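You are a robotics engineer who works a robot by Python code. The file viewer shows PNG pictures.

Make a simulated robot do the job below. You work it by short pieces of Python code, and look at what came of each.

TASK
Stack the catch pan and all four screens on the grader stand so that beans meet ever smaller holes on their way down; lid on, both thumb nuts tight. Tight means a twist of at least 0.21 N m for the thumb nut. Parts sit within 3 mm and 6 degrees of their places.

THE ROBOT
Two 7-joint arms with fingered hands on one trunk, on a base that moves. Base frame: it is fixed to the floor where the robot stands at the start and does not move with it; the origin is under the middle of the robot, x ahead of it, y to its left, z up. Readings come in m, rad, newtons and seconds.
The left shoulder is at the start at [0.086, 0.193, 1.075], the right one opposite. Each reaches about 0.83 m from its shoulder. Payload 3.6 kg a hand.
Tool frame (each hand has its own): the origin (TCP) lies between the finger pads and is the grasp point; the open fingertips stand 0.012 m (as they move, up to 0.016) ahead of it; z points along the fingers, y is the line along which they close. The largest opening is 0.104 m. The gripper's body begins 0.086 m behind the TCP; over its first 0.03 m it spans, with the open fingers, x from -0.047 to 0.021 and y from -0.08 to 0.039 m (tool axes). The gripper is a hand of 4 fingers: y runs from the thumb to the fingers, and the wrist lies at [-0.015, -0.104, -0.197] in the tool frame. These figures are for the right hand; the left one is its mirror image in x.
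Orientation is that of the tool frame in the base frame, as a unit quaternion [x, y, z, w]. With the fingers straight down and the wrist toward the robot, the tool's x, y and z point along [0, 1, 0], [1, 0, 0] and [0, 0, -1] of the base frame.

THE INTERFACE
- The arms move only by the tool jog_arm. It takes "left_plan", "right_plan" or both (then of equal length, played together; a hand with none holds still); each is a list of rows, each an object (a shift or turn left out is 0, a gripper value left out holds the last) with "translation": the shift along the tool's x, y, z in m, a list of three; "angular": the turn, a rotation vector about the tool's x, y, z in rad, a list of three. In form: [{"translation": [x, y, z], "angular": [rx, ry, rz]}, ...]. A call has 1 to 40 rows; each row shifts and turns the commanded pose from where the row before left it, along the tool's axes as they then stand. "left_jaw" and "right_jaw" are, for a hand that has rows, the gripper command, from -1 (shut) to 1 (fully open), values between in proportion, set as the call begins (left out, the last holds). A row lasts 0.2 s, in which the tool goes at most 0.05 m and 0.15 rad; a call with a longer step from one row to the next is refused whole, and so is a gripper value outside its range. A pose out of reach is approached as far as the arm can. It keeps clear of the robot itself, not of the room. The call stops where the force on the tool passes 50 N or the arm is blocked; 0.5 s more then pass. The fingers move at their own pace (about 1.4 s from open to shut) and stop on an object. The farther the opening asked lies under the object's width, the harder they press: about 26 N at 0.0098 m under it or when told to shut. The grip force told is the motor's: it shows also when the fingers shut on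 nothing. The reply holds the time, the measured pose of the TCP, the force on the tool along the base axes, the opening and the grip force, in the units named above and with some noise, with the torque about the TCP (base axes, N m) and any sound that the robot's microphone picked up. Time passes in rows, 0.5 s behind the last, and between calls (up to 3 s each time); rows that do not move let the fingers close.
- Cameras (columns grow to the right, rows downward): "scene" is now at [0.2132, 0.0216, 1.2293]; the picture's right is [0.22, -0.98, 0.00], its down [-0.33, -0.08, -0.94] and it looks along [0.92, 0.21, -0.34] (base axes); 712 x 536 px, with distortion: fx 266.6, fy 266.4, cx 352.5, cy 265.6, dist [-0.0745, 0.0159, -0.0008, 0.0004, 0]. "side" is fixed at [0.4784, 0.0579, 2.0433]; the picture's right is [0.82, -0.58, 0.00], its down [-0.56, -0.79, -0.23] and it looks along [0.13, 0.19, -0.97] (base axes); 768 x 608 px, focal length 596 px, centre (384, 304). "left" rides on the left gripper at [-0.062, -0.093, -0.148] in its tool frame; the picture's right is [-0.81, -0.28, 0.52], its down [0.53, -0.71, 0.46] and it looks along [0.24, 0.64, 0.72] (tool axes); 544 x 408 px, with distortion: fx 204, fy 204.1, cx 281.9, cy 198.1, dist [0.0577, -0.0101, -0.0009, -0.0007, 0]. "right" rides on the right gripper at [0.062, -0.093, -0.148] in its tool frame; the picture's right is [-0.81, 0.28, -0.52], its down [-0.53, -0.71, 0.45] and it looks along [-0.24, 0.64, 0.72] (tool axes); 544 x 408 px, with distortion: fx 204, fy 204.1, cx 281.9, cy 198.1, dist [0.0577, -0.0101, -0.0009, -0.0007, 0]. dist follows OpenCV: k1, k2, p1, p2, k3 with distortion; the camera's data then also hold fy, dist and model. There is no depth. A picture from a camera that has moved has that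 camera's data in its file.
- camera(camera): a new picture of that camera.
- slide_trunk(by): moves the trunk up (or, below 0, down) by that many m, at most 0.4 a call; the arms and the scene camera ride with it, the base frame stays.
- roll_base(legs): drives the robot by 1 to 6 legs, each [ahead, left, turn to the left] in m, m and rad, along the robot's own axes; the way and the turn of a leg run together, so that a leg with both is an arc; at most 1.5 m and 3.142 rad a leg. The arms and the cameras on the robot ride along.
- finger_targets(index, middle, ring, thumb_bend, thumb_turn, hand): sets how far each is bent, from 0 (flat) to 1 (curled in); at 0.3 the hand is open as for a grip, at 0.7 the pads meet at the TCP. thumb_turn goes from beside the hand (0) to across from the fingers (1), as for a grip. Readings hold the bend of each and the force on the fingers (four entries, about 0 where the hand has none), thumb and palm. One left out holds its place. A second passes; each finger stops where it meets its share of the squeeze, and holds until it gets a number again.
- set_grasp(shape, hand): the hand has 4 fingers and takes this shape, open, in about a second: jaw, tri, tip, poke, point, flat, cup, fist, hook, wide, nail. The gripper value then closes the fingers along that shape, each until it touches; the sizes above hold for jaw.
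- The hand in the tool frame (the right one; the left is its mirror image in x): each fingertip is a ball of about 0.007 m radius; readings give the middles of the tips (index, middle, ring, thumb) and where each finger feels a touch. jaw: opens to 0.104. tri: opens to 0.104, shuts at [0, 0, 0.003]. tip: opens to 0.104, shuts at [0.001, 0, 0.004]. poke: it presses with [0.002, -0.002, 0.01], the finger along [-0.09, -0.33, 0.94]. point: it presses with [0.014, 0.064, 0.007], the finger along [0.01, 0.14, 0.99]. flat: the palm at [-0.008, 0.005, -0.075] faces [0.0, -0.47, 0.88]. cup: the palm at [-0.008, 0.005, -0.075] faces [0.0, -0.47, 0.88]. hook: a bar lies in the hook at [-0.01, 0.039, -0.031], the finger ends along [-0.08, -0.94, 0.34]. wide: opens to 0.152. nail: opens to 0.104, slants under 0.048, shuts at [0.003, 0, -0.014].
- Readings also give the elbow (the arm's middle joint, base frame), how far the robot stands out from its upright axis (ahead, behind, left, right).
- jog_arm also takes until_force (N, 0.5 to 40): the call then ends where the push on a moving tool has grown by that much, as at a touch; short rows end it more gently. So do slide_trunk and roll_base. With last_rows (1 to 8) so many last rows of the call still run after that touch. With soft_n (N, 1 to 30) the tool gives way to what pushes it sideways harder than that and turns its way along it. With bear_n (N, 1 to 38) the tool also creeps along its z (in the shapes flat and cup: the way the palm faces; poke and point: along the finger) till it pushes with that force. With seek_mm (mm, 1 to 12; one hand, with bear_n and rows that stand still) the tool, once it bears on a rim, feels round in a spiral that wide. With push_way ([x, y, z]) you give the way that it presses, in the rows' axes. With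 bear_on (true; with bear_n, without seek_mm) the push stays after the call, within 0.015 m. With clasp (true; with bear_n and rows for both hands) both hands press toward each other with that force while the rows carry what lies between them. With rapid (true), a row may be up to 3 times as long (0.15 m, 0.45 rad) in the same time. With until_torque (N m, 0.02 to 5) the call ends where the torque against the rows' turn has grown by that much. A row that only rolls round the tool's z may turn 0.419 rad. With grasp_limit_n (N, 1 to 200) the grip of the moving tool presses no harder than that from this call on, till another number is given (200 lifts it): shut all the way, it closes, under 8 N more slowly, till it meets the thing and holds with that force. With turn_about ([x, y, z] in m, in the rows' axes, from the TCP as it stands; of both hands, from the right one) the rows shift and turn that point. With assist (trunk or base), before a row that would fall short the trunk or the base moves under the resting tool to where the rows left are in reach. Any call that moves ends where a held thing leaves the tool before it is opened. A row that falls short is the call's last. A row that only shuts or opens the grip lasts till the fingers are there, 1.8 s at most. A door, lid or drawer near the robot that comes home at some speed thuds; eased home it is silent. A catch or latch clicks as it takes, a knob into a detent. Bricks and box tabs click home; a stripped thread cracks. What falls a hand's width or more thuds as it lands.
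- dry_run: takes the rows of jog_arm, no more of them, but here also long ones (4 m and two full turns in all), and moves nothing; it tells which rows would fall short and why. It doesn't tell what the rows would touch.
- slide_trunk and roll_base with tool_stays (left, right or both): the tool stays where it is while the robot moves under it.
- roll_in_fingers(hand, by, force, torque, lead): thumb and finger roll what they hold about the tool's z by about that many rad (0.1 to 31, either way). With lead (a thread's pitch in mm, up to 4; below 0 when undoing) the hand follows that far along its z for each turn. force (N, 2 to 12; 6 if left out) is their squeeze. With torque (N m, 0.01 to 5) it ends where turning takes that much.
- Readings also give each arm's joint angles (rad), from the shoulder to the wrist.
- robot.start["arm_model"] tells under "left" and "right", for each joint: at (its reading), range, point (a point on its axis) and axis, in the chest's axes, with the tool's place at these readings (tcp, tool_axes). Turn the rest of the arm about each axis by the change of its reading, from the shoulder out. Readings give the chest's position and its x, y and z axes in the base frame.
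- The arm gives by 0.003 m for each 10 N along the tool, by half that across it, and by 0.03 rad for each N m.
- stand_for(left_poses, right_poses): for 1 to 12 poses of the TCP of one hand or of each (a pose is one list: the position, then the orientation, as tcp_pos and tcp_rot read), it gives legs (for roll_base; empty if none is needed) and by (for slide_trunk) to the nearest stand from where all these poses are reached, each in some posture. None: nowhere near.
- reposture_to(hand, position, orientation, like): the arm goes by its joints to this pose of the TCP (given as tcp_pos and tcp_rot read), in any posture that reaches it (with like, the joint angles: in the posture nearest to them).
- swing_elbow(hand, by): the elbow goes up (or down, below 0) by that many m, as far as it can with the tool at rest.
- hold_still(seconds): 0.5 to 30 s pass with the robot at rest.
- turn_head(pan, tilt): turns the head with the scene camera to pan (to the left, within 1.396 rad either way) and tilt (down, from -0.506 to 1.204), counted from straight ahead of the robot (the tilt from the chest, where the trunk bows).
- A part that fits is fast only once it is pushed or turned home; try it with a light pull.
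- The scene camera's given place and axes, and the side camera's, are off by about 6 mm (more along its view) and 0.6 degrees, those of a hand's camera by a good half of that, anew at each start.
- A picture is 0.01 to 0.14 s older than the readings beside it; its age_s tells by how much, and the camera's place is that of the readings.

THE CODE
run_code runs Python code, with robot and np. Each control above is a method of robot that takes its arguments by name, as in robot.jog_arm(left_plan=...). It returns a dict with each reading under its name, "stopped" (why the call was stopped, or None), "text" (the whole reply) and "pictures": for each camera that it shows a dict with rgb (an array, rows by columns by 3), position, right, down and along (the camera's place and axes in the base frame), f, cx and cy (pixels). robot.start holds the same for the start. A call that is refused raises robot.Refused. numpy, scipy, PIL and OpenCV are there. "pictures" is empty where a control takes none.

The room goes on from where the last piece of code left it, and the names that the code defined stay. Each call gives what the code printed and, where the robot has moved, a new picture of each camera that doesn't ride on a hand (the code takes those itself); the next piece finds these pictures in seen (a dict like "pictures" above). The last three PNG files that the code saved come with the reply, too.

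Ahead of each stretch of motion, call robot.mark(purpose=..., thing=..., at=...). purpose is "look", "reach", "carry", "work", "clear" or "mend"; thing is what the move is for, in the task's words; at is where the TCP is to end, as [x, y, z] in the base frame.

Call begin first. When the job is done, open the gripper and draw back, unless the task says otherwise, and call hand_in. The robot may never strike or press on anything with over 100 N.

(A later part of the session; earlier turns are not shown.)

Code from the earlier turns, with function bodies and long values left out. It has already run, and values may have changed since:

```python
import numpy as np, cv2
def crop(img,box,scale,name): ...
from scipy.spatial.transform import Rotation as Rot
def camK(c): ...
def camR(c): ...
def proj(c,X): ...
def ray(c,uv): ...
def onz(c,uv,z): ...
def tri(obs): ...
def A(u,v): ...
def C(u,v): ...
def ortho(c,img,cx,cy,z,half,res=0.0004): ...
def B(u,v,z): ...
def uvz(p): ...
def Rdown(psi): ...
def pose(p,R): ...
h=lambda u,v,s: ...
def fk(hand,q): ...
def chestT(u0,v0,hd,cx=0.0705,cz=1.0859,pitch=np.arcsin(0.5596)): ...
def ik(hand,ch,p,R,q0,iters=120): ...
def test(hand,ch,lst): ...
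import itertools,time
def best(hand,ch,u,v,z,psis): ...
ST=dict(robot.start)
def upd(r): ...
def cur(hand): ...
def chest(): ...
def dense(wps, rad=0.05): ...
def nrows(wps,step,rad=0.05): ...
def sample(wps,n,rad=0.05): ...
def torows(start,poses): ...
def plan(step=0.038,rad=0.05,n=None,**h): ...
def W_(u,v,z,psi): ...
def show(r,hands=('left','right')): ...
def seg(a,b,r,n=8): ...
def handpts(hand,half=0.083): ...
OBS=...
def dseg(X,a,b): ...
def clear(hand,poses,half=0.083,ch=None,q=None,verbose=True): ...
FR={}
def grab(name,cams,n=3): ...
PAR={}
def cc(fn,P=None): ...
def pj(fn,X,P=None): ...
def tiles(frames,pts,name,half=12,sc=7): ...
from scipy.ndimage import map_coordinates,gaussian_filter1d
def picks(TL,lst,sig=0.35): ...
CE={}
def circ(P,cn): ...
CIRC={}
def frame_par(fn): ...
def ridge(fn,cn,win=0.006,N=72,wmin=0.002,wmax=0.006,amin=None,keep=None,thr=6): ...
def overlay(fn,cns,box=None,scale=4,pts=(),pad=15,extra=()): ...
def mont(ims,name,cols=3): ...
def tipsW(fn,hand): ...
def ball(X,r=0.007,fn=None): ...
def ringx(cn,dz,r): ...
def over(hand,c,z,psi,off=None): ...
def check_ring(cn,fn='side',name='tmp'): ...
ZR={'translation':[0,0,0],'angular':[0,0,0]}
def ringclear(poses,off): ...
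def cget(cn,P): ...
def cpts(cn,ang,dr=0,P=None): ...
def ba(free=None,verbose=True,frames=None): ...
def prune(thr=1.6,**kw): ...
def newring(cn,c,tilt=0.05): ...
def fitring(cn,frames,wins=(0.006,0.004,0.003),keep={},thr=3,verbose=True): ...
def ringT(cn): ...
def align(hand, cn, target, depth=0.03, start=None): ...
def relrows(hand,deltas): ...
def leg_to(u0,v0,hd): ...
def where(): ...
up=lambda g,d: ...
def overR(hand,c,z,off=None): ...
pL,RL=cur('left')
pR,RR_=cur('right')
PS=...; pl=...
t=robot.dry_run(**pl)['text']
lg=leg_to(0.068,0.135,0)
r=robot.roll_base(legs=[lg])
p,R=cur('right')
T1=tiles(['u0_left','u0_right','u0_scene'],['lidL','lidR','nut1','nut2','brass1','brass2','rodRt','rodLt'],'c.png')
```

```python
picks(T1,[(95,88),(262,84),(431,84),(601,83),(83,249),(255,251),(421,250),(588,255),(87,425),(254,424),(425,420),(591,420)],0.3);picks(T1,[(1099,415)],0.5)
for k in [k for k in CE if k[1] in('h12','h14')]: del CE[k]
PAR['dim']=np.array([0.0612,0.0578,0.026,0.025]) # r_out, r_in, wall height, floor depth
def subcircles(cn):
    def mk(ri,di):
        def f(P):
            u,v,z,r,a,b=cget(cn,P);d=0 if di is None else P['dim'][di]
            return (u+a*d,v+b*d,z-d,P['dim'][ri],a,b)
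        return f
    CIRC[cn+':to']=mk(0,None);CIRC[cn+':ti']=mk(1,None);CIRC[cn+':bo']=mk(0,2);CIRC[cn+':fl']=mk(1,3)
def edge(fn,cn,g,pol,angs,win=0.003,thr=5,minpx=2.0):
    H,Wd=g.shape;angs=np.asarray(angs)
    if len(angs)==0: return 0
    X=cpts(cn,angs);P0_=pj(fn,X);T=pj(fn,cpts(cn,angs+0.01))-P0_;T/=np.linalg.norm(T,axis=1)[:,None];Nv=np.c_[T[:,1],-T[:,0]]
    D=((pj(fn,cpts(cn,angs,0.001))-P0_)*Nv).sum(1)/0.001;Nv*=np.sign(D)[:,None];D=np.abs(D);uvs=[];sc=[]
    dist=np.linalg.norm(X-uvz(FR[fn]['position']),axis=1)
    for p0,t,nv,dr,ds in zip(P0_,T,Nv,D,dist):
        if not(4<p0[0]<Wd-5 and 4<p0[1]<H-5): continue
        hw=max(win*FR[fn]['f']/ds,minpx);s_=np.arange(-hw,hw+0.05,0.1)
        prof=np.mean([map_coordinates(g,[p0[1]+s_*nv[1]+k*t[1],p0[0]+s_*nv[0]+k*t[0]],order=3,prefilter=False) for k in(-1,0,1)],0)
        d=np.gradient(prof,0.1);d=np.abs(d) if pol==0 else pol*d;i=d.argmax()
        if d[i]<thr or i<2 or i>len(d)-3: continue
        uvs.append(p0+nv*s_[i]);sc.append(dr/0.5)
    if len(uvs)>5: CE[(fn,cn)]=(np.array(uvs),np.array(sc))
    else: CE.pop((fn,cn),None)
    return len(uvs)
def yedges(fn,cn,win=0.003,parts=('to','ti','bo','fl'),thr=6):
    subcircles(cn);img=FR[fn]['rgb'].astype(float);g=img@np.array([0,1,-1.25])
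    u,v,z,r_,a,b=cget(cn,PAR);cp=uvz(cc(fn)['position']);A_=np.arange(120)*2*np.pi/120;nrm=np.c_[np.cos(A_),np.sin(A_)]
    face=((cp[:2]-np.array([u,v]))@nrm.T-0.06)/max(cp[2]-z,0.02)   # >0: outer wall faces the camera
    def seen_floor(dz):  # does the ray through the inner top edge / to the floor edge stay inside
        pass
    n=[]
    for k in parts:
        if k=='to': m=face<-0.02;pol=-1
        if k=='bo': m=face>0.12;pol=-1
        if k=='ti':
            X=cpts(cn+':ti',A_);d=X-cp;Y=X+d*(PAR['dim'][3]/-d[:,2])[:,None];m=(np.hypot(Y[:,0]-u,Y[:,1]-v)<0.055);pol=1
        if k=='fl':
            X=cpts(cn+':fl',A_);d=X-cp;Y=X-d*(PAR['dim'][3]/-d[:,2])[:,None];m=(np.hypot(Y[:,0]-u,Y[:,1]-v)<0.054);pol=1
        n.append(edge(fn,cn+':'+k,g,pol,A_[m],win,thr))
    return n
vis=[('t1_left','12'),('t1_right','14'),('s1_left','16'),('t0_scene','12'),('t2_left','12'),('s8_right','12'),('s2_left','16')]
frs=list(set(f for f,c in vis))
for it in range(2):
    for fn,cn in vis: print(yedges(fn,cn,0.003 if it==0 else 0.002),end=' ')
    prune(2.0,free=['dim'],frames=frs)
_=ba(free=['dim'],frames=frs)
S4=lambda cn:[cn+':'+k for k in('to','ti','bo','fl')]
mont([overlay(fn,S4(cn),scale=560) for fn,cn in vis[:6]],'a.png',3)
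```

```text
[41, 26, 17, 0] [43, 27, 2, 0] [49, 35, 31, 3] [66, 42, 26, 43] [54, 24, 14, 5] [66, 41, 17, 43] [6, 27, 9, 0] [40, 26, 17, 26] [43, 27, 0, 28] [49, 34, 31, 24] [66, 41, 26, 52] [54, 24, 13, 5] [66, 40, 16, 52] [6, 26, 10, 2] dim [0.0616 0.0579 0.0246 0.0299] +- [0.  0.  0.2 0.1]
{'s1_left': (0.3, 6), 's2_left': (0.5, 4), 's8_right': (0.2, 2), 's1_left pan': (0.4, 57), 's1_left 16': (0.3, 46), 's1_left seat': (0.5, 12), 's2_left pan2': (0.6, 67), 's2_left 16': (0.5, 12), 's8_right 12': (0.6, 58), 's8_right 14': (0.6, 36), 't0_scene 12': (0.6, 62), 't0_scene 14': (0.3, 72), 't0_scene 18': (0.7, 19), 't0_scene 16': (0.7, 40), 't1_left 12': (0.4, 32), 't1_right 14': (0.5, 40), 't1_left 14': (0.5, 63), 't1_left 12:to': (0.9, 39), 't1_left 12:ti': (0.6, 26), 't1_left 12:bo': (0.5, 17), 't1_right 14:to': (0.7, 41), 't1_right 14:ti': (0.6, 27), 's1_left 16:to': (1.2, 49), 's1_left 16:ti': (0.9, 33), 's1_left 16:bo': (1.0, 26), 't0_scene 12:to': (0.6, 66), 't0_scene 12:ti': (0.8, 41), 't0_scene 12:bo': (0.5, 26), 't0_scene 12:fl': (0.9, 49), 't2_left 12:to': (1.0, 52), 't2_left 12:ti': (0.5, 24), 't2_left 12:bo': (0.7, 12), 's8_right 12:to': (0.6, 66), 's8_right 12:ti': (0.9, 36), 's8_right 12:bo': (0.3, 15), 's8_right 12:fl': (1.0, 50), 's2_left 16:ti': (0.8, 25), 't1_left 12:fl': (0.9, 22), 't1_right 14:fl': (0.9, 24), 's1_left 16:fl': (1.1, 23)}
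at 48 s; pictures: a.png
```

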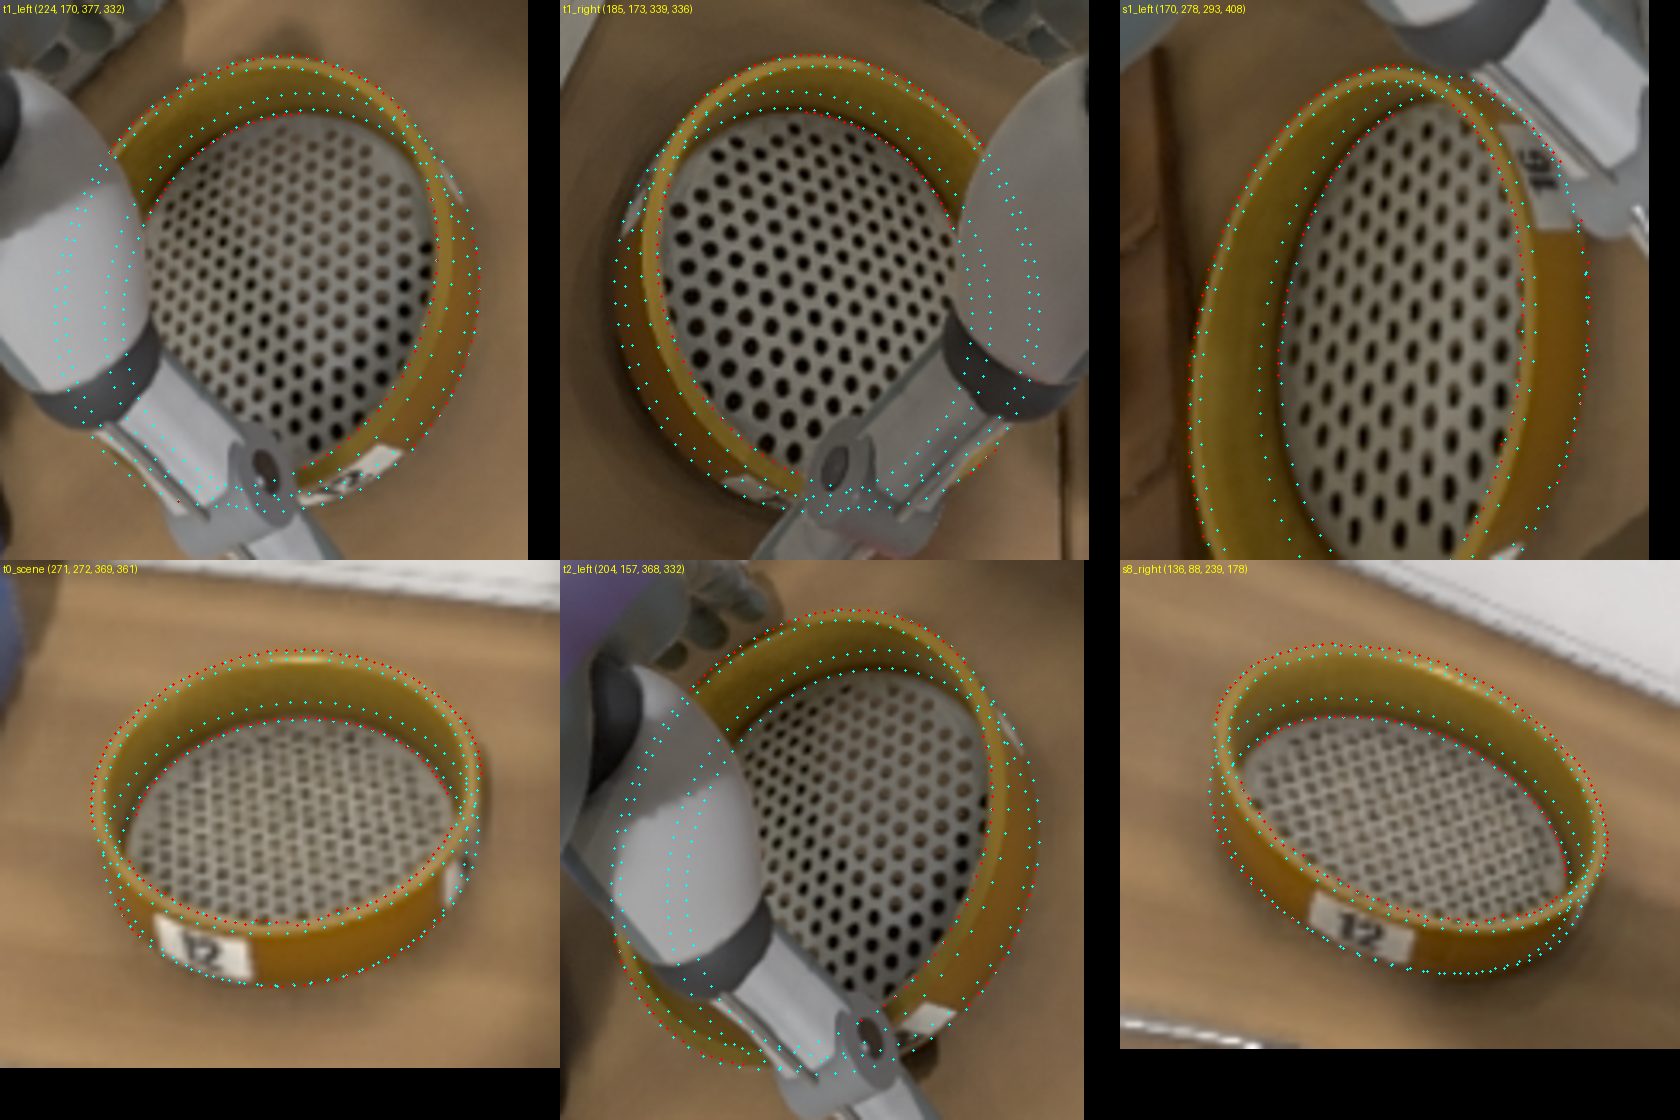

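```python
PAR['dim']=np.r_[PAR['dim'],0.0575]
def subcircles(cn):
    def mk(ri,di):
        def f(P):
            u,v,z,r,a,b=cget(cn,P);d=0 if di is None else P['dim'][di]
            return (u+a*d,v+b*d,z-d,P['dim'][ri],a,b)
        return f
    CIRC[cn+':to']=mk(0,None);CIRC[cn+':ti']=mk(1,None);CIRC[cn+':bo']=mk(0,2);CIRC[cn+':fl']=mk(4,3)
for cn in('12','14','16'): subcircles(cn)
_=ba(free=['dim'],frames=frs,verbose=False);print(PAR['dim'])
for fn,cn in vis: yedges(fn,cn,0.002)
prune(2.0,free=['dim'],frames=frs);print(PAR['dim'])
def fity(cn,frames,wins=(0.006,0.004,0.002),verbose=True,parts=('to','ti','bo','fl')):
    for w in wins:
        for fn in frames: yedges(fn,cn,w,parts=parts)
        ba(free=['c_'+cn],frames=frames,verbose=False)
    prune(2.0,free=['c_'+cn],frames=frames);P_=ba(free=['c_'+cn],frames=frames,verbose=False)
    if verbose: print(cn,PAR['c_'+cn],{k[1]+k[2][len(cn):]:(round(float(np.sqrt(np.mean(v**2))),1),len(v)) for k,v in P_.items() if k[0]=='c' and k[2].startswith(cn)})
def intool(hand,cn,fn=None):
    p,R=FR[fn]['tcp'][hand] if fn else cur(hand);c,n=ringT(cn);return R.T@(c-p),R.T@n
p,R=cur('left');newring('h12',uvz(p+R@np.array([0.004,-0.005,-0.013])),0.1);fity('h12',['u0_left']);print(intool('left','h12'));fity('h12',['u0_left','u0_scene'],(0.004,0.002));print(intool('left','h12'))
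p,R=cur('right');newring('h14',uvz(p+R@np.array([-0.005,-0.002,-0.014])),0.1);fity('h14',['u0_right']);print(intool('right','h14'));fity('h14',['u0_right','u0_scene'],(0.004,0.002));print(intool('right','h14'))
ridge('u0_scene','span',N=120);ridge('u0_right','span',N=120)
t0=time.time();prune(2.0);_=ba(verbose=['cam','c_1','c_h','ring','dim','c_seat','c_span','fr_u0','p_rod','p_lid','p_nut']);print(time.time()-t0)
print(intool('left','h12'),intool('right','h14'))
mont([overlay('u0_left',S4('h12'),scale=600),overlay('u0_scene',S4('h12'),scale=600),overlay('u0_scene',['span'],scale=600),overlay('u0_right',S4('h14'),scale=600),overlay('u0_scene',S4('h14'),scale=600)],'a.png',3)
```

```text
[0.0616 0.0579 0.0246 0.0251 0.054 ]
[0.0615 0.0579 0.025  0.0251 0.054 ]
h12 [ 0.4902  0.3345  1.0336 -0.0174 -0.0043] {'u0_left:to': (0.8, 52), 'u0_left:ti': (0.4, 22), 'u0_left:bo': (0.8, 11), 'u0_left:fl': (0.5, 9)}
(array([ 0.0023, -0.0046, -0.0116]), array([ 0.0052,  0.0082, -1.    ]))
h12 [ 0.4899  0.3344  1.0349 -0.0237 -0.0093] {'u0_left:to': (1.2, 46), 'u0_left:ti': (0.8, 22), 'u0_left:bo': (0.7, 11), 'u0_left:fl': (0.6, 8), 'u0_scene:to': (0.8, 35), 'u0_scene:ti': (0.7, 33), 'u0_scene:bo': (0.7, 21), 'u0_scene:fl': (0.5, 30)}
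(array([ 0.0021, -0.005 , -0.0129]), array([ 0.0117,  0.0129, -0.9998]))
h14 [ 0.4911 -0.0138  1.0378  0.0114 -0.0048] {'u0_right:to': (0.7, 53), 'u0_right:ti': (0.6, 21), 'u0_right:fl': (0.5, 23)}
(array([-0.0056, -0.0013, -0.0132]), array([-0.0006, -0.0083, -1.    ]))
h14 [ 0.4912 -0.0141  1.0366  0.0127 -0.0071] {'u0_right:to': (1.0, 45), 'u0_right:ti': (0.8, 20), 'u0_right:fl': (1.2, 22), 'u0_scene:to': (0.7, 49), 'u0_scene:ti': (0.7, 32), 'u0_scene:bo': (0.8, 35), 'u0_scene:fl': (0.5, 28)}
(array([-0.0059, -0.0013, -0.012 ]), array([ 0.0019, -0.0089, -1.    ]))
cam_side [-0.0006  0.0026 -0.0018  0.0025  0.0039  0.0008] +- [1.5 1.9 1.3 1.5 1.1 0.6]
cam_scene [-0.0044  0.0061  0.0042 -0.0065 -0.0043  0.0003] +- [0.6 1.1 0.7 0.8 0.7 0.7]
cam_left [-0.0031  0.0013 -0.0052 -0.0021 -0.0038 -0.0065] +- [0.7 0.8 0.9 0.8 0.8 0.7]
cam_right [ 0.0018  0.0009 -0.0025 -0.0021 -0.0025 -0.0003] +- [0.9 0.8 0.9 1.  1.  0.9]
p_lidL [0.8449 0.2477 0.8189] +- [0.8 0.6 1.3]
p_lidR [0.8464 0.0879 0.8185] +- [0.7 0.6 1.2]
p_nut1 [0.5386 0.1864 0.8174] +- [0.5 0.5 1.2]
p_nut2 [0.5143 0.1096 0.8176] +- [0.5 0.5 1.2]
p_rodRt [0.5284 0.2658 0.9836] +- [0.8 0.7 1.4]
p_rodLt [0.5283 0.4268 0.9827] +- [1.1 1.1 1.7]
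ring [0.8365 0.0595] +- [1.2 0. ]
c_12 [ 0.5963 -0.3015] +- [0.5 0.5]
c_14 [ 0.8018 -0.4973] +- [0.6 0.6]
c_16 [0.6798 0.4681] +- [0.6 0.6]
c_18 [0.8346 0.4216] +- [0.6 0.6]
c_seat [0.5282 0.3463 0.8293 0.0596] +- [0.5 0.5 1.2 0.1]
c_hpan [ 0.5301  0.3489  0.8678 -0.0099  0.0412] +- [0.5 0.5 1.2 3.1 3.3]
c_spanh [ 0.5285  0.3449  0.8586  0.0123 -0.0383] +- [0.5 0.6 1.2 3.7 3.2]
c_span [ 0.5288  0.3454  0.8556  0.0037 -0.0051] +- [0.5 0.5 1.2 2.4 2.2]
fr_u0_left [-0.0009  0.0004  0.0003  0.0012  0.0013 -0.0001] +- [0.4 0.3 0.3 1.  1.1 0.9]
fr_u0_right [-0.0001  0.0004  0.0002  0.0008  0.0002  0.0005] +- [0.3 0.4 0.3 0.9 0.8 0.9]
fr_u0_scene [-0.0001  0.     -0.      0.0001 -0.0002  0.0004] +- [0.3 0.3 0.3 0.7 0.7 0.8]
c_h12 [ 0.4909  0.3359  1.0337 -0.0214 -0.0054] +- [0.6 0.6 1.2 2.  1.9]
c_h14 [ 0.4909 -0.014   1.0363  0.0125 -0.0077] +- [0.6 0.5 1.2 1.8 1.9]
dim [0.0616 0.058  0.0253 0.0255 0.0542] +- [0.1 0.1 0.1 0.1 0.1]
{'s6_left': (0.7, 10), 's6_scene': (0.7, 10), 's9_scene': (0.7, 14), 't0_scene 18': (0.7, 19), 't0_scene 16': (0.7, 40), 't0_right 12': (0.7, 31), 't1_left 12:to': (0.8, 39), 's1_left 16:to': (0.8, 48), 's1_left 16:ti': (0.8, 33), 's1_left 16:bo': (0.9, 25), 't0_scene 12:ti': (0.8, 42), 's8_right 12:ti': (0.8, 36), 's2_left 16:ti': (0.8, 26), 'u0_left h12:bo': (0.7, 11)}
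12.190120697021484
(array([ 0.0038, -0.0044, -0.0117]), array([ 0.0073,  0.0118, -0.9999])) (array([-0.0058, -0.0015, -0.0117]), array([ 0.0024, -0.0086, -1.    ]))
at 48 s; pictures: a.png
```

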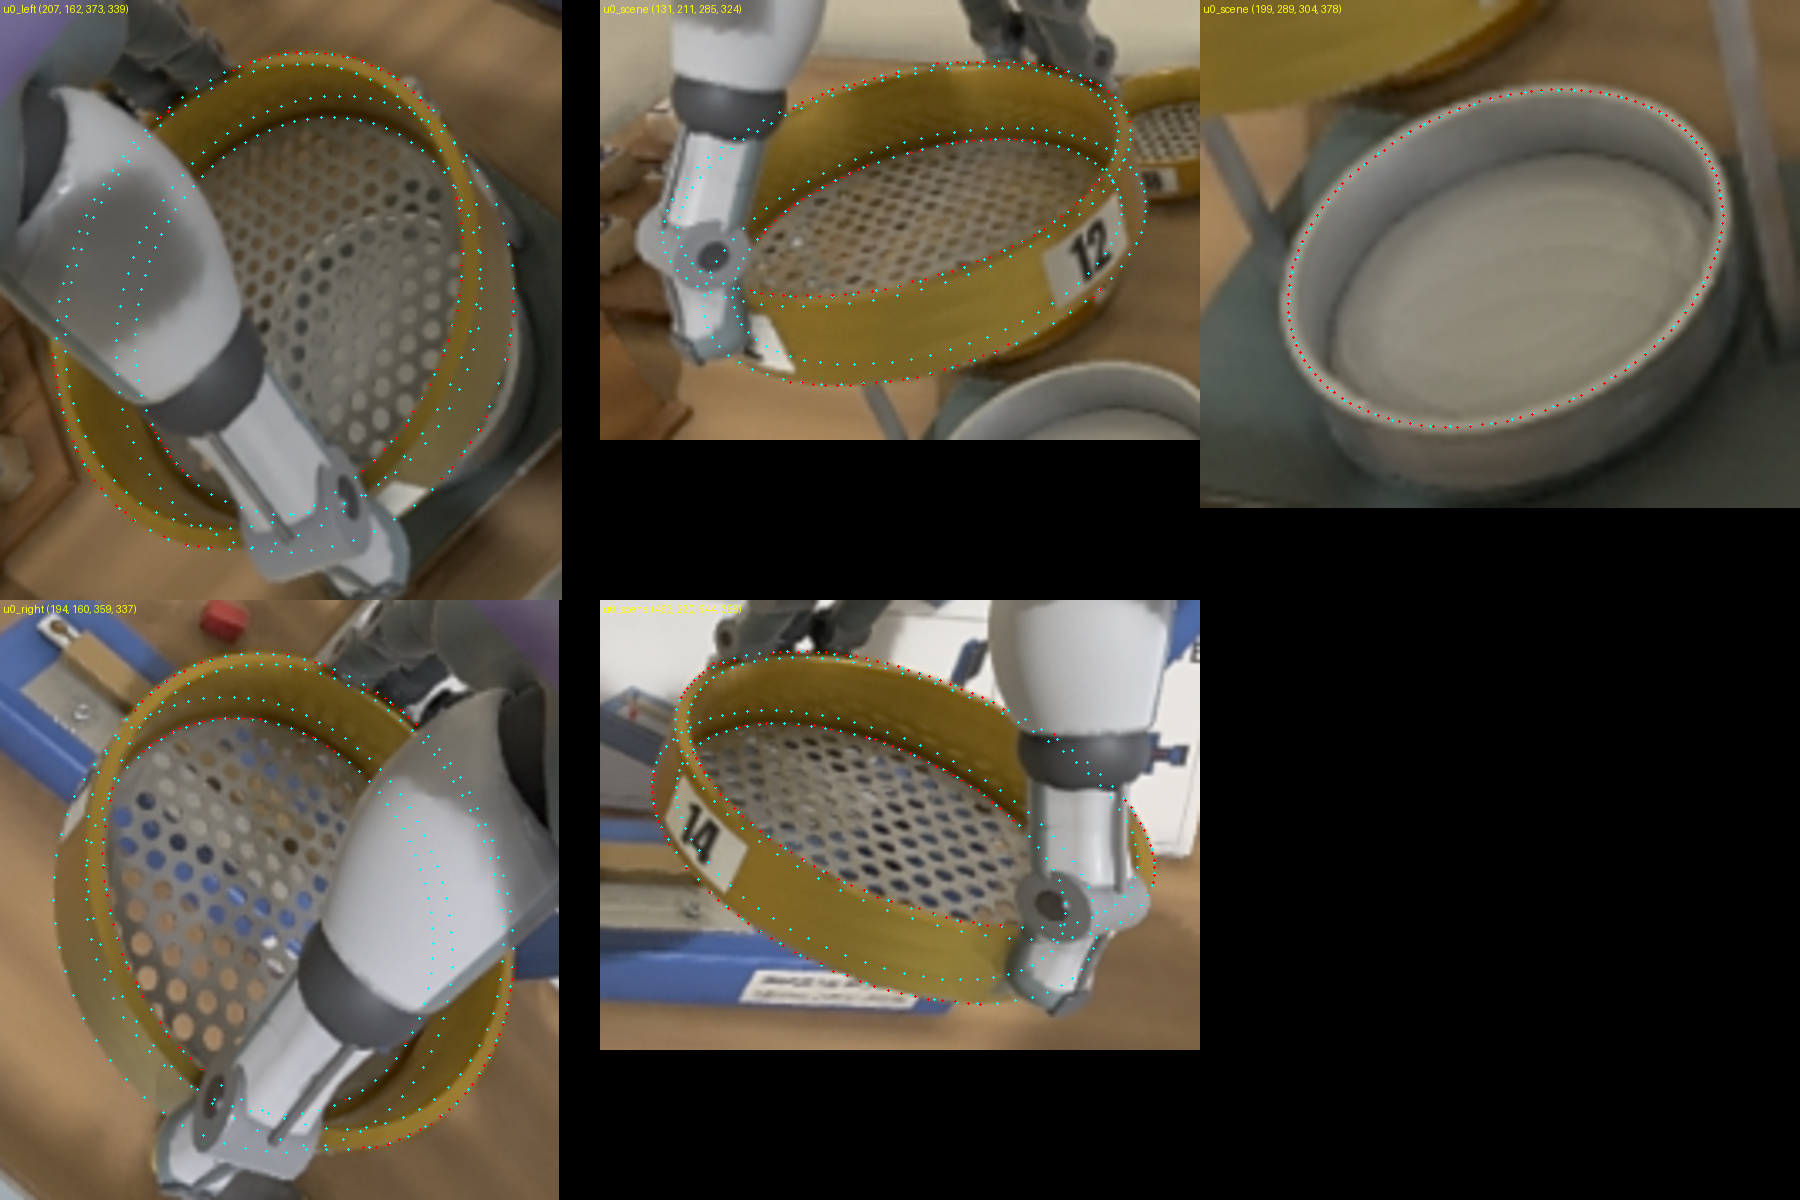

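```python
def ringpose(hand,cn,target,psi,start=None):
    p,R=align(hand,cn,target,start=start);y=uvz(R[:,1]);d=Rot.from_euler('z',np.radians(psi)-np.arctan2(y[1],y[0])).as_matrix()
    return B(*target)+d@(p-B(*target)),d@R
AX=np.array([0.5285,0.3460])
ztop=PAR['c_span'][2]
w=ringpose('left','h12',(AX[0],AX[1],ztop+0.026+0.010),-18)
pl,PS=plan(step=0.028,rad=0.04,left=[(w[0]+B(-0.005,0,0.11),w[1]),w]);clear('left',PS['left'],0.07);ringclear(PS['left'],intool('left','h12')[0]);print(len(PS['left']))
t=robot.dry_run(**pl)['text'];print(t)
assert 'short' not in t
robot.mark(purpose='carry',thing='screen 12',at=list(w[0]-[0,0,0.01]))
o,n=intool('left','h12')
r=robot.jog_arm(**pl);show(r,['left']);print(uvz(w[0]))
def newheld(cn,hand,o,n):
    p,R=cur(hand);newring(cn,uvz(p+R@o),0.1);nn=uvz(R@n);PAR['c_'+cn][3:]=-nn[:2]/nn[2]
def shoot(name,cams):
    grab(name,cams)
    for c in cams: frame_par(name+'_'+c)
    return [name+'_'+c for c in cams]
fr=shoot('u1',['left','scene','side']);newheld('h12b','left',o,n)
for f in fr: fity('h12b',[f],(0.004,0.002))
fity('h12b',fr,(0.003,0.002));print(intool('left','h12b'))
mont([overlay(f,S4('h12b')+['span'],scale=620) for f in fr],'a.png',3)
```

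```text
left margin (np.float64(0.15), 5, np.int64(4)) q [-0.28  1.89  0.79  2.36  1.1  -0.9   0.95] elbow [0.26 0.61 1.14] {('rodR', 'hand'): (0.038, 7, 36), ('rodL', 'hand'): (0.023, 7, 37)}
ring {'rodR': (0.013, 1), 'rodL': (0.015, 5)}
8
every row is in reach
left fingertips at the last pose, as now bent (base frame): [[0.403, 0.531, 0.88], [0.401, 0.549, 0.877], [0.396, 0.564, 0.88], [0.272, 0.521, 0.883]]
t 49.8 stopped: None
left uvz [0.5311 0.3408 0.8805] psi -18.0 zax [ 0.0128  0.0056 -0.9999] F [-0.4 -0.5 -1.6] M [-0.02 -0.01 -0.01] w 0.1134 g 17.3
   q [-0.511, 1.84, 1.056, 2.367, 1.098, -0.986, 0.908] elbow [0.2625 0.6197 1.1106] ff [13.0, 8.0, 3.0, 0.0, 22.7, 0.0]
["left joints allow a turn about the tool's z of: [3.665, -2.094]"]
[0.5317 0.341  0.8799]
h12b [ 0.5282  0.3473  0.8906  0.0143 -0.0051] {'u1_left:to': (0.9, 52), 'u1_left:ti': (0.6, 24), 'u1_left:fl': (0.7, 12)}
h12b [ 0.5292  0.3477  0.8901  0.0064 -0.0076] {'u1_scene:to': (0.9, 36), 'u1_scene:ti': (0.6, 36), 'u1_scene:bo': (0.4, 21), 'u1_scene:fl': (0.3, 29)}
h12b [0.5293 0.3535 0.877  0.0001 0.0158] {'u1_side:ti': (0.6, 38), 'u1_side:fl': (1.4, 8)}
h12b [ 0.5281  0.3473  0.8911  0.0102 -0.0122] {'u1_left:to': (0.7, 46), 'u1_left:ti': (0.8, 24), 'u1_left:fl': (0.6, 12), 'u1_scene:to': (0.9, 34), 'u1_scene:ti': (0.7, 36), 'u1_side:ti': (0.9, 38), 'u1_side:fl': (1.0, 10), 'u1_scene:bo': (0.7, 23), 'u1_scene:fl': (0.3, 28)}
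(array([ 0.0053, -0.0047, -0.0106]), array([ 0.0177, -0.003 , -0.9998]))
at 50 s; pictures: scene, side, a.png
```

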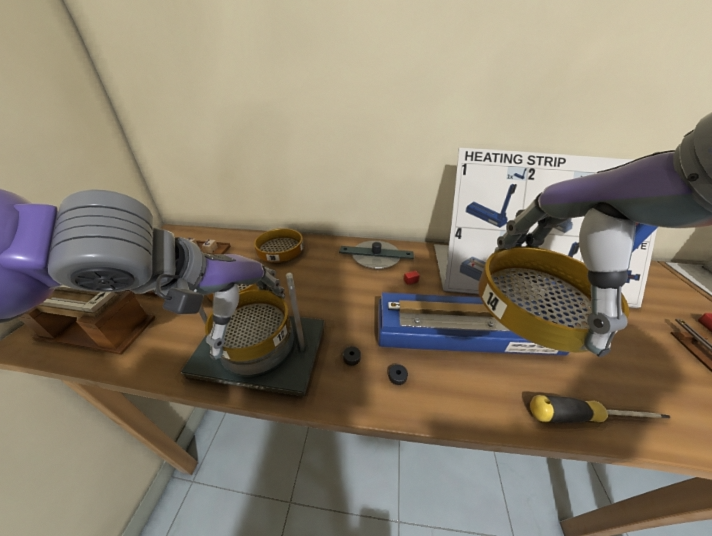

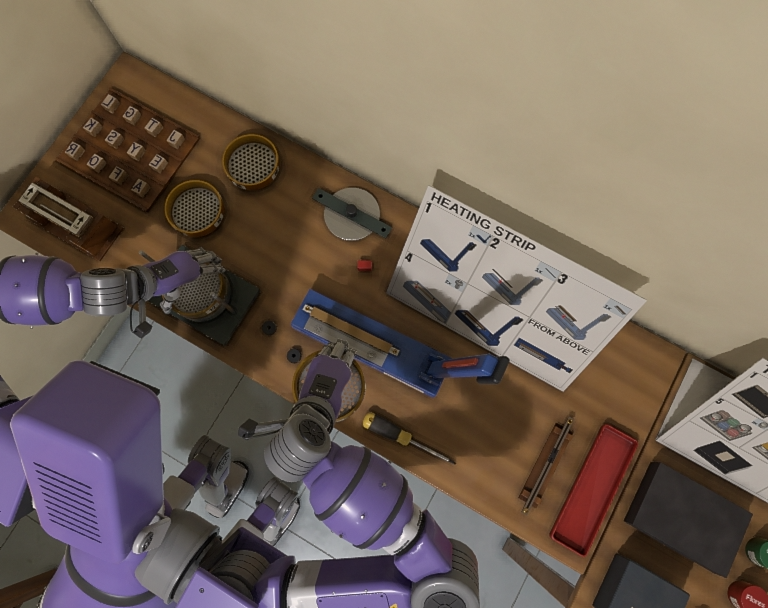

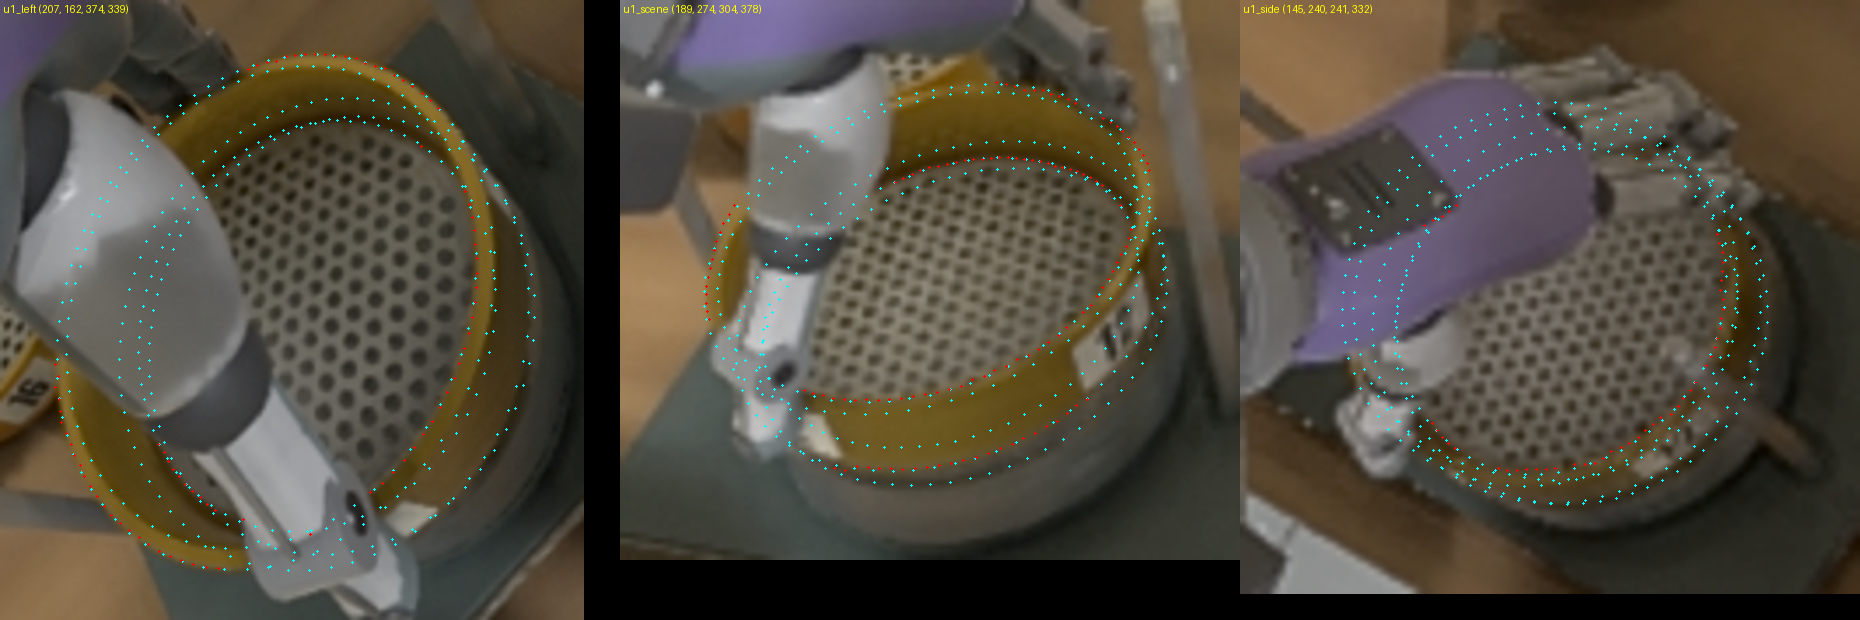

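```python
def setdown(hand,cn,c,zseat,force=7,extra=0.005):
    z0=PAR['c_'+cn][2]
    w1=align(hand,cn,(c[0],c[1],max(z0-0.002,zseat+0.007)));w2=(w1[0].copy(),w1[1]);w2[0][2]-=max(z0-0.002,zseat+0.007)-zseat+extra
    rows=torows(cur(hand),sample([cur(hand),w1],2)+[(w1[0]+(w2[0]-w1[0])*t,w1[1]) for t in np.linspace(0,1,8)[1:]])
    print('from',uvz(cur(hand)[0]),'to',uvz(w1[0]),uvz(w2[0]))
    return robot.jog_arm(**{hand+'_plan':rows},until_force=force)
o,n=intool('left','h12b')
r=setdown('left','h12b',(0.5287,0.3457),ztop+0.026);show(r,['left'])
fr=shoot('u2',['left','scene','side']);newheld('h12c','left',o,n)
for f in fr[:2]: fity('h12c',[f],(0.004,0.002))
fity('h12c',fr,(0.003,0.002));print(intool('left','h12c'))
mont([overlay(f,S4('h12c'),scale=750) for f in fr[:2]],'a.png',3)
```

```text
from [0.5311 0.3408 0.8805] to [0.5316 0.3393 0.8784] [0.5316 0.3393 0.8659]
t 52.3 stopped: stopped in row 9 (left hand): the force on the tool changed by as much as was asked; the commanded pose now lies on the row's line, as far along as the tool got
left uvz [0.5328 0.3386 0.8689] psi -17.9 zax [ 0.0132  0.0146 -0.9998] F [-0.   0.4  0.6] M [-0.01 -0.06 -0.01] w 0.1135 g 17.6
   q [-0.531, 1.859, 1.035, 2.361, 1.054, -0.974, 0.934] elbow [0.27   0.615  1.1126] ff [14.4, 8.1, 2.7, 0.0, 23.8, 0.0]
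["left joints allow a turn about the tool's z of: [3.84, -2.094]", "stopped in row 9 (left hand): the force on the tool changed by as much as was asked; the commanded pose now lies on the row's line, as far along as the tool got"]
h12c [0.5304 0.3457 0.8817 0.0148 0.0045] {'u2_left:to': (0.8, 49), 'u2_left:ti': (0.7, 24), 'u2_left:fl': (0.7, 12)}
h12c [ 0.5287  0.3452  0.8825 -0.0016  0.0021] {'u2_scene:to': (1.1, 38), 'u2_scene:ti': (0.9, 36), 'u2_scene:bo': (0.6, 26), 'u2_scene:fl': (0.9, 30)}
h12c [0.5302 0.3459 0.8812 0.0028 0.0021] {'u2_left:to': (1.1, 51), 'u2_left:ti': (0.6, 24), 'u2_left:fl': (0.7, 11), 'u2_scene:to': (0.8, 37), 'u2_scene:ti': (0.9, 36), 'u2_scene:bo': (1.1, 24), 'u2_scene:fl': (0.9, 25), 'u2_side:ti': (1.2, 34), 'u2_side:fl': (0.7, 7)}
(array([ 0.0064, -0.0046, -0.0122]), array([ 0.0151,  0.0061, -0.9999]))
at 52 s; pictures: scene, side, a.png
```

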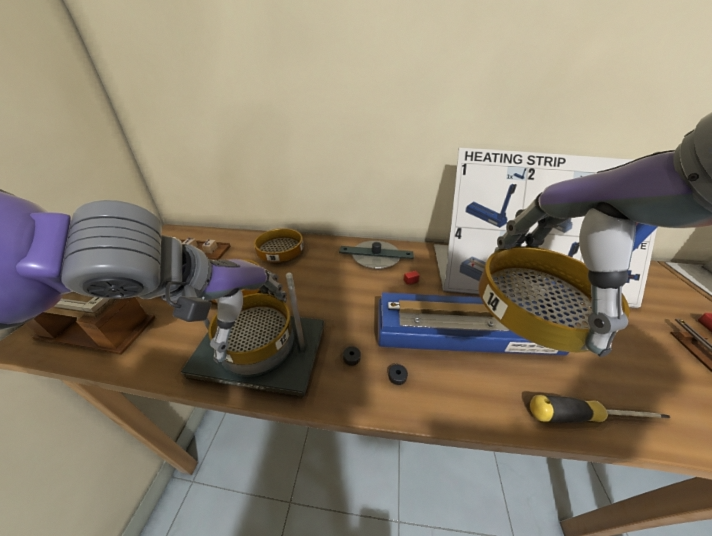

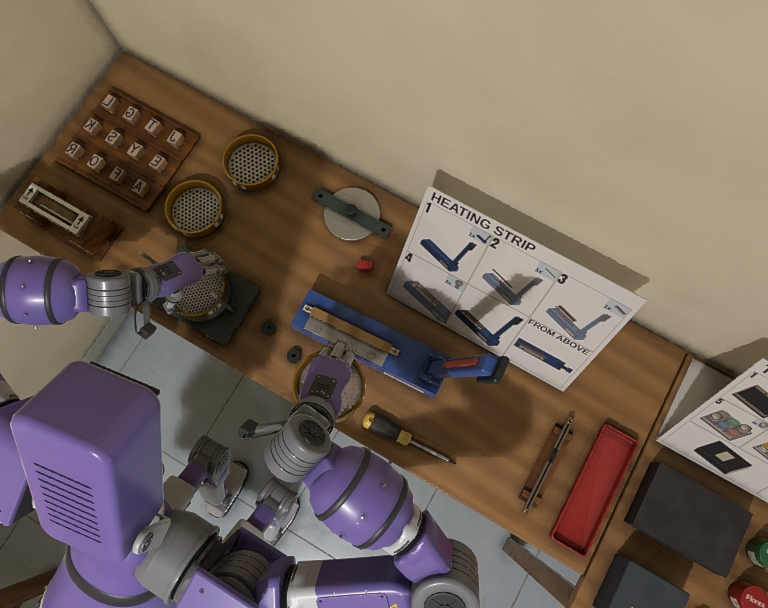

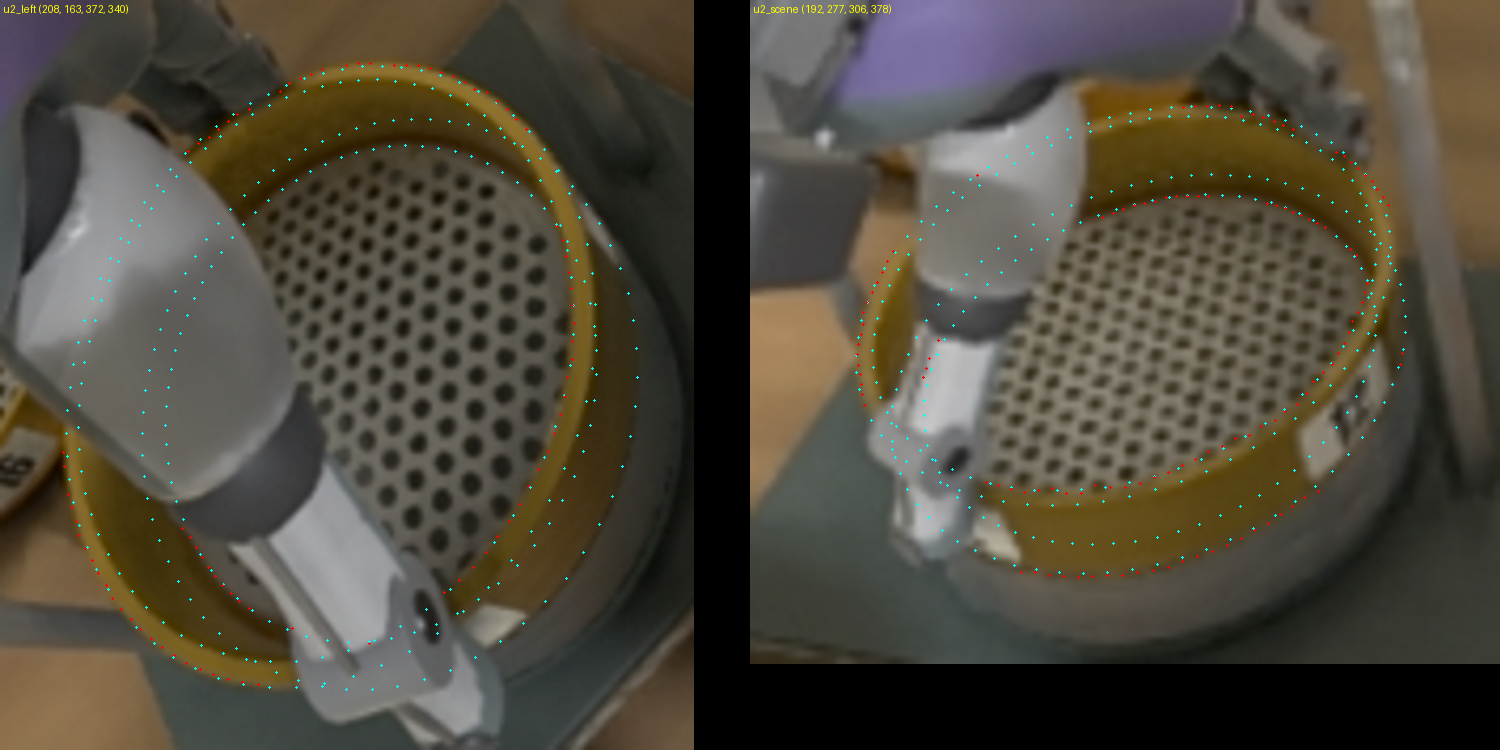

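```python
OBS['rodR']=((.5284,.2658,.82),(.5284,.2658,.985),.004);OBS['rodL']=((.5283,.4268,.82),(.5283,.4268,.985),.004)
for psi in(-60,-45,-30,-15,0,15,30):
    print(psi,end=' ');clear('left',[over('left',PAR['c_16'],z,psi) for z in(.9,.86,.822)],0.079)
print('tray corner',uvz(onz(cc('u2_side'),[(148,211),(200,136),(172,177)],0.81)))
for psi in(10,20,30):
    print(psi,end=' ');clear('right',[over('right',AX,z,psi) for z in(1.02,.95,.895)],0.079)
crop(FR['u0_side']['rgb'],(120,110,300,290),5,'a.png')
```

```text
-60 left margin (np.float64(0.28), 2, np.int64(1)) q [-0.88  2.15  1.19  1.14  2.36 -1.   -1.18] elbow [0.35 0.57 1.08] {}
-45 left margin (np.float64(0.37), 2, np.int64(1)) q [-0.79  2.09  1.08  1.32  2.23 -0.78 -0.83] elbow [0.34 0.58 1.1 ] {('rodL', 'hand'): (0.041, 2, 44)}
-30 left margin (np.float64(0.47), 2, np.int64(1)) q [-0.68  2.06  0.95  1.47  1.97 -0.61 -0.35] elbow [0.33 0.59 1.11] {('rodL', 'hand'): (0.014, 2, 44), ('rodL', 'arm'): (0.058, 2, 0)}
-15 left margin (np.float64(0.5), 2, np.int64(2)) q [-0.59  2.07  0.84  1.58  1.59 -0.56  0.26] elbow [0.32 0.59 1.12] {('rodL', 'hand'): (0.008, 2, 44), ('rodL', 'arm'): (0.037, 2, 0)}
0 left margin (np.float64(0.48), 2, np.int64(2)) q [-0.58  2.09  0.83  1.66  1.25 -0.66  0.82] elbow [0.33 0.58 1.13] {('rodL', 'hand'): (0.029, 2, 43), ('rodL', 'arm'): (0.015, 2, 0)}
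15 left margin (np.float64(0.43), 2, np.int64(2)) q [-0.59  2.13  0.85  1.7   1.08 -0.82  1.23] elbow [0.34 0.57 1.13] {('rodL', 'hand'): (0.015, 2, 43), ('rodL', 'arm'): (-0.001, 2, 0)}
30 left margin (np.float64(0.37), 2, np.int64(2)) q [-0.61  2.2   0.87  1.7   1.03 -1.    1.52] elbow [0.35 0.56 1.13] {('rodL', 'arm'): (-0.007, 2, 0), ('rodL', 'hand'): (0.017, 2, 43)}
tray corner [[0.6249 0.56   0.81  ]
 [0.8338 0.5633 0.81  ]
 [0.7185 0.5606 0.81  ]]
10 right margin (np.float64(0.18), 2, np.int64(2)) q [ 2.37 -0.22 -1.7   1.57 -2.01  1.44 -1.47] elbow [0.45 0.03 1.13] {('rodR', 'hand'): (0.026, 2, 36), ('rodL', 'hand'): (0.042, 2, 36)}
20 right margin (np.float64(0.24), 0, np.int64(2)) q [ 2.34 -0.16 -1.67  1.62 -2.05  1.36 -1.62] elbow [0.46 0.01 1.13] {('rodR', 'hand'): (0.026, 2, 36), ('rodL', 'hand'): (0.042, 2, 36)}
30 right margin (np.float64(0.29), 0, np.int64(2)) q [ 2.31 -0.1  -1.65  1.65 -2.06  1.27 -1.8 ] elbow [ 0.46 -0.    1.12] {('rodR', 'hand'): (0.025, 2, 37), ('rodL', 'hand'): (0.041, 2, 36)}
at 52 s; pictures: a.png
```

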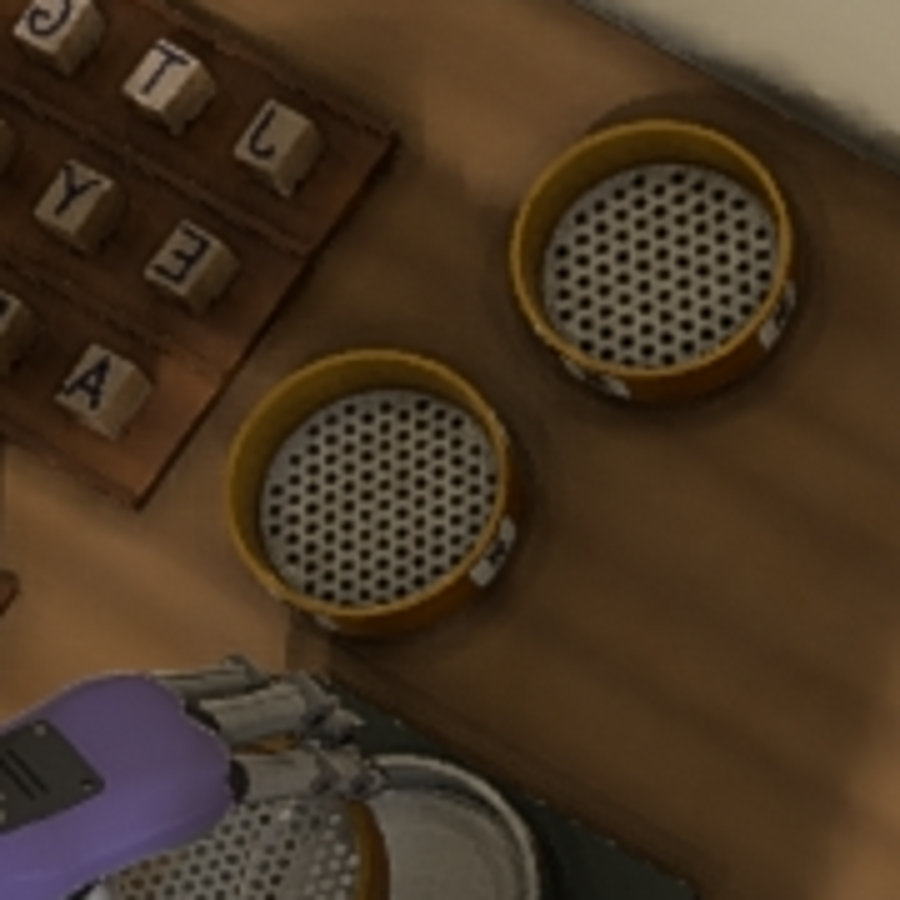

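```python
def armpts(hand,poses,half=0.08):
    X,r_=handpts(hand,half);q=ST[hand+'_joint angles'];ch=chest();out=[]
    for p,R in poses:
        q,err,m,el=ik(hand,ch,p,R,q,25);wr=uvz(p+R@np.array([0.015 if hand=='left' else -0.015,-0.104,-0.197]))
        out.append((np.vstack([uvz(p+X@R.T),[wr+(el-wr)*t for t in np.linspace(0.1,1,10)]]),np.r_[r_,[0.06]*10]))
    return out
def mutual(PS):
    d=[(np.linalg.norm(a[0][:,None]-b[0][None],axis=2)-a[1][:,None]-b[1][None]).min() for a,b in zip(armpts('left',PS['left']),armpts('right',PS['right']))]
    print('mutual',np.round(d,2))
OBS['stack']=((.5285,.346,.80),(.5285,.346,.801),.0)
g16=over('left',PAR['c_16'],0.8205,-55);p,R=cur('left')
c12=(0.5293,0.3457);z12=0.8815
w=ringpose('right','h14',(0.5288,0.3459,z12+0.026+0.010),22,start=FR['u0_right']['tcp']['right'])
pl,PS=plan(step=0.036,rad=0.05,left=[(p+[0,0,0.055],R),W_(.655,.36,.935,-25),up(g16,0.085),up(g16,0.03)],right=[W_(.47,.20,1.03,22),(w[0]+B(-0.03,-0.002,0.125),w[1]),(w[0]+B(-0.003,0,0.06),w[1]),w])
clear('left',PS['left'],0.079);clear('right',PS['right'],0.07);ringclear(PS['right'],[-0.0058,-0.0015,-0.0117]);mutual(PS);print(len(PS['left']))
t=robot.dry_run(**pl)['text'];print(t)
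```

```text
left margin (np.float64(0.15), 0, np.int64(4)) q [-0.79  2.11  1.16  1.22  2.3  -0.97 -1.03] elbow [0.34 0.58 1.1 ] {('rodR', 'hand'): (0.035, 0, 36), ('rodL', 'hand'): (0.022, 5, 31)}
right margin (np.float64(0.13), 0, np.int64(4)) q [ 2.36 -0.15 -1.66  1.61 -2.02  1.34 -1.68] elbow [0.46 0.01 1.13] {('rodR', 'hand'): (0.031, 15, 36), ('rodL', 'hand'): (0.043, 15, 36)}
ring {'rodR': (0.014, 12), 'rodL': (0.015, 15)}
mutual [0.25 0.23 0.2  0.17 0.14 0.11 0.08 0.07 0.06 0.05 0.05 0.06 0.06 0.06 0.06 0.06]
16
every row is in reach
left fingertips at the last pose, as now bent (base frame): [[0.469, 0.669, 0.849], [0.478, 0.683, 0.846], [0.484, 0.699, 0.849], [0.358, 0.74, 0.855]]
right fingertips at the last pose, as now bent (base frame): [[0.373, 0.59, 0.905], [0.384, 0.579, 0.903], [0.394, 0.566, 0.905], [0.287, 0.491, 0.909]]
at 52 s; pictures: scene, side
```

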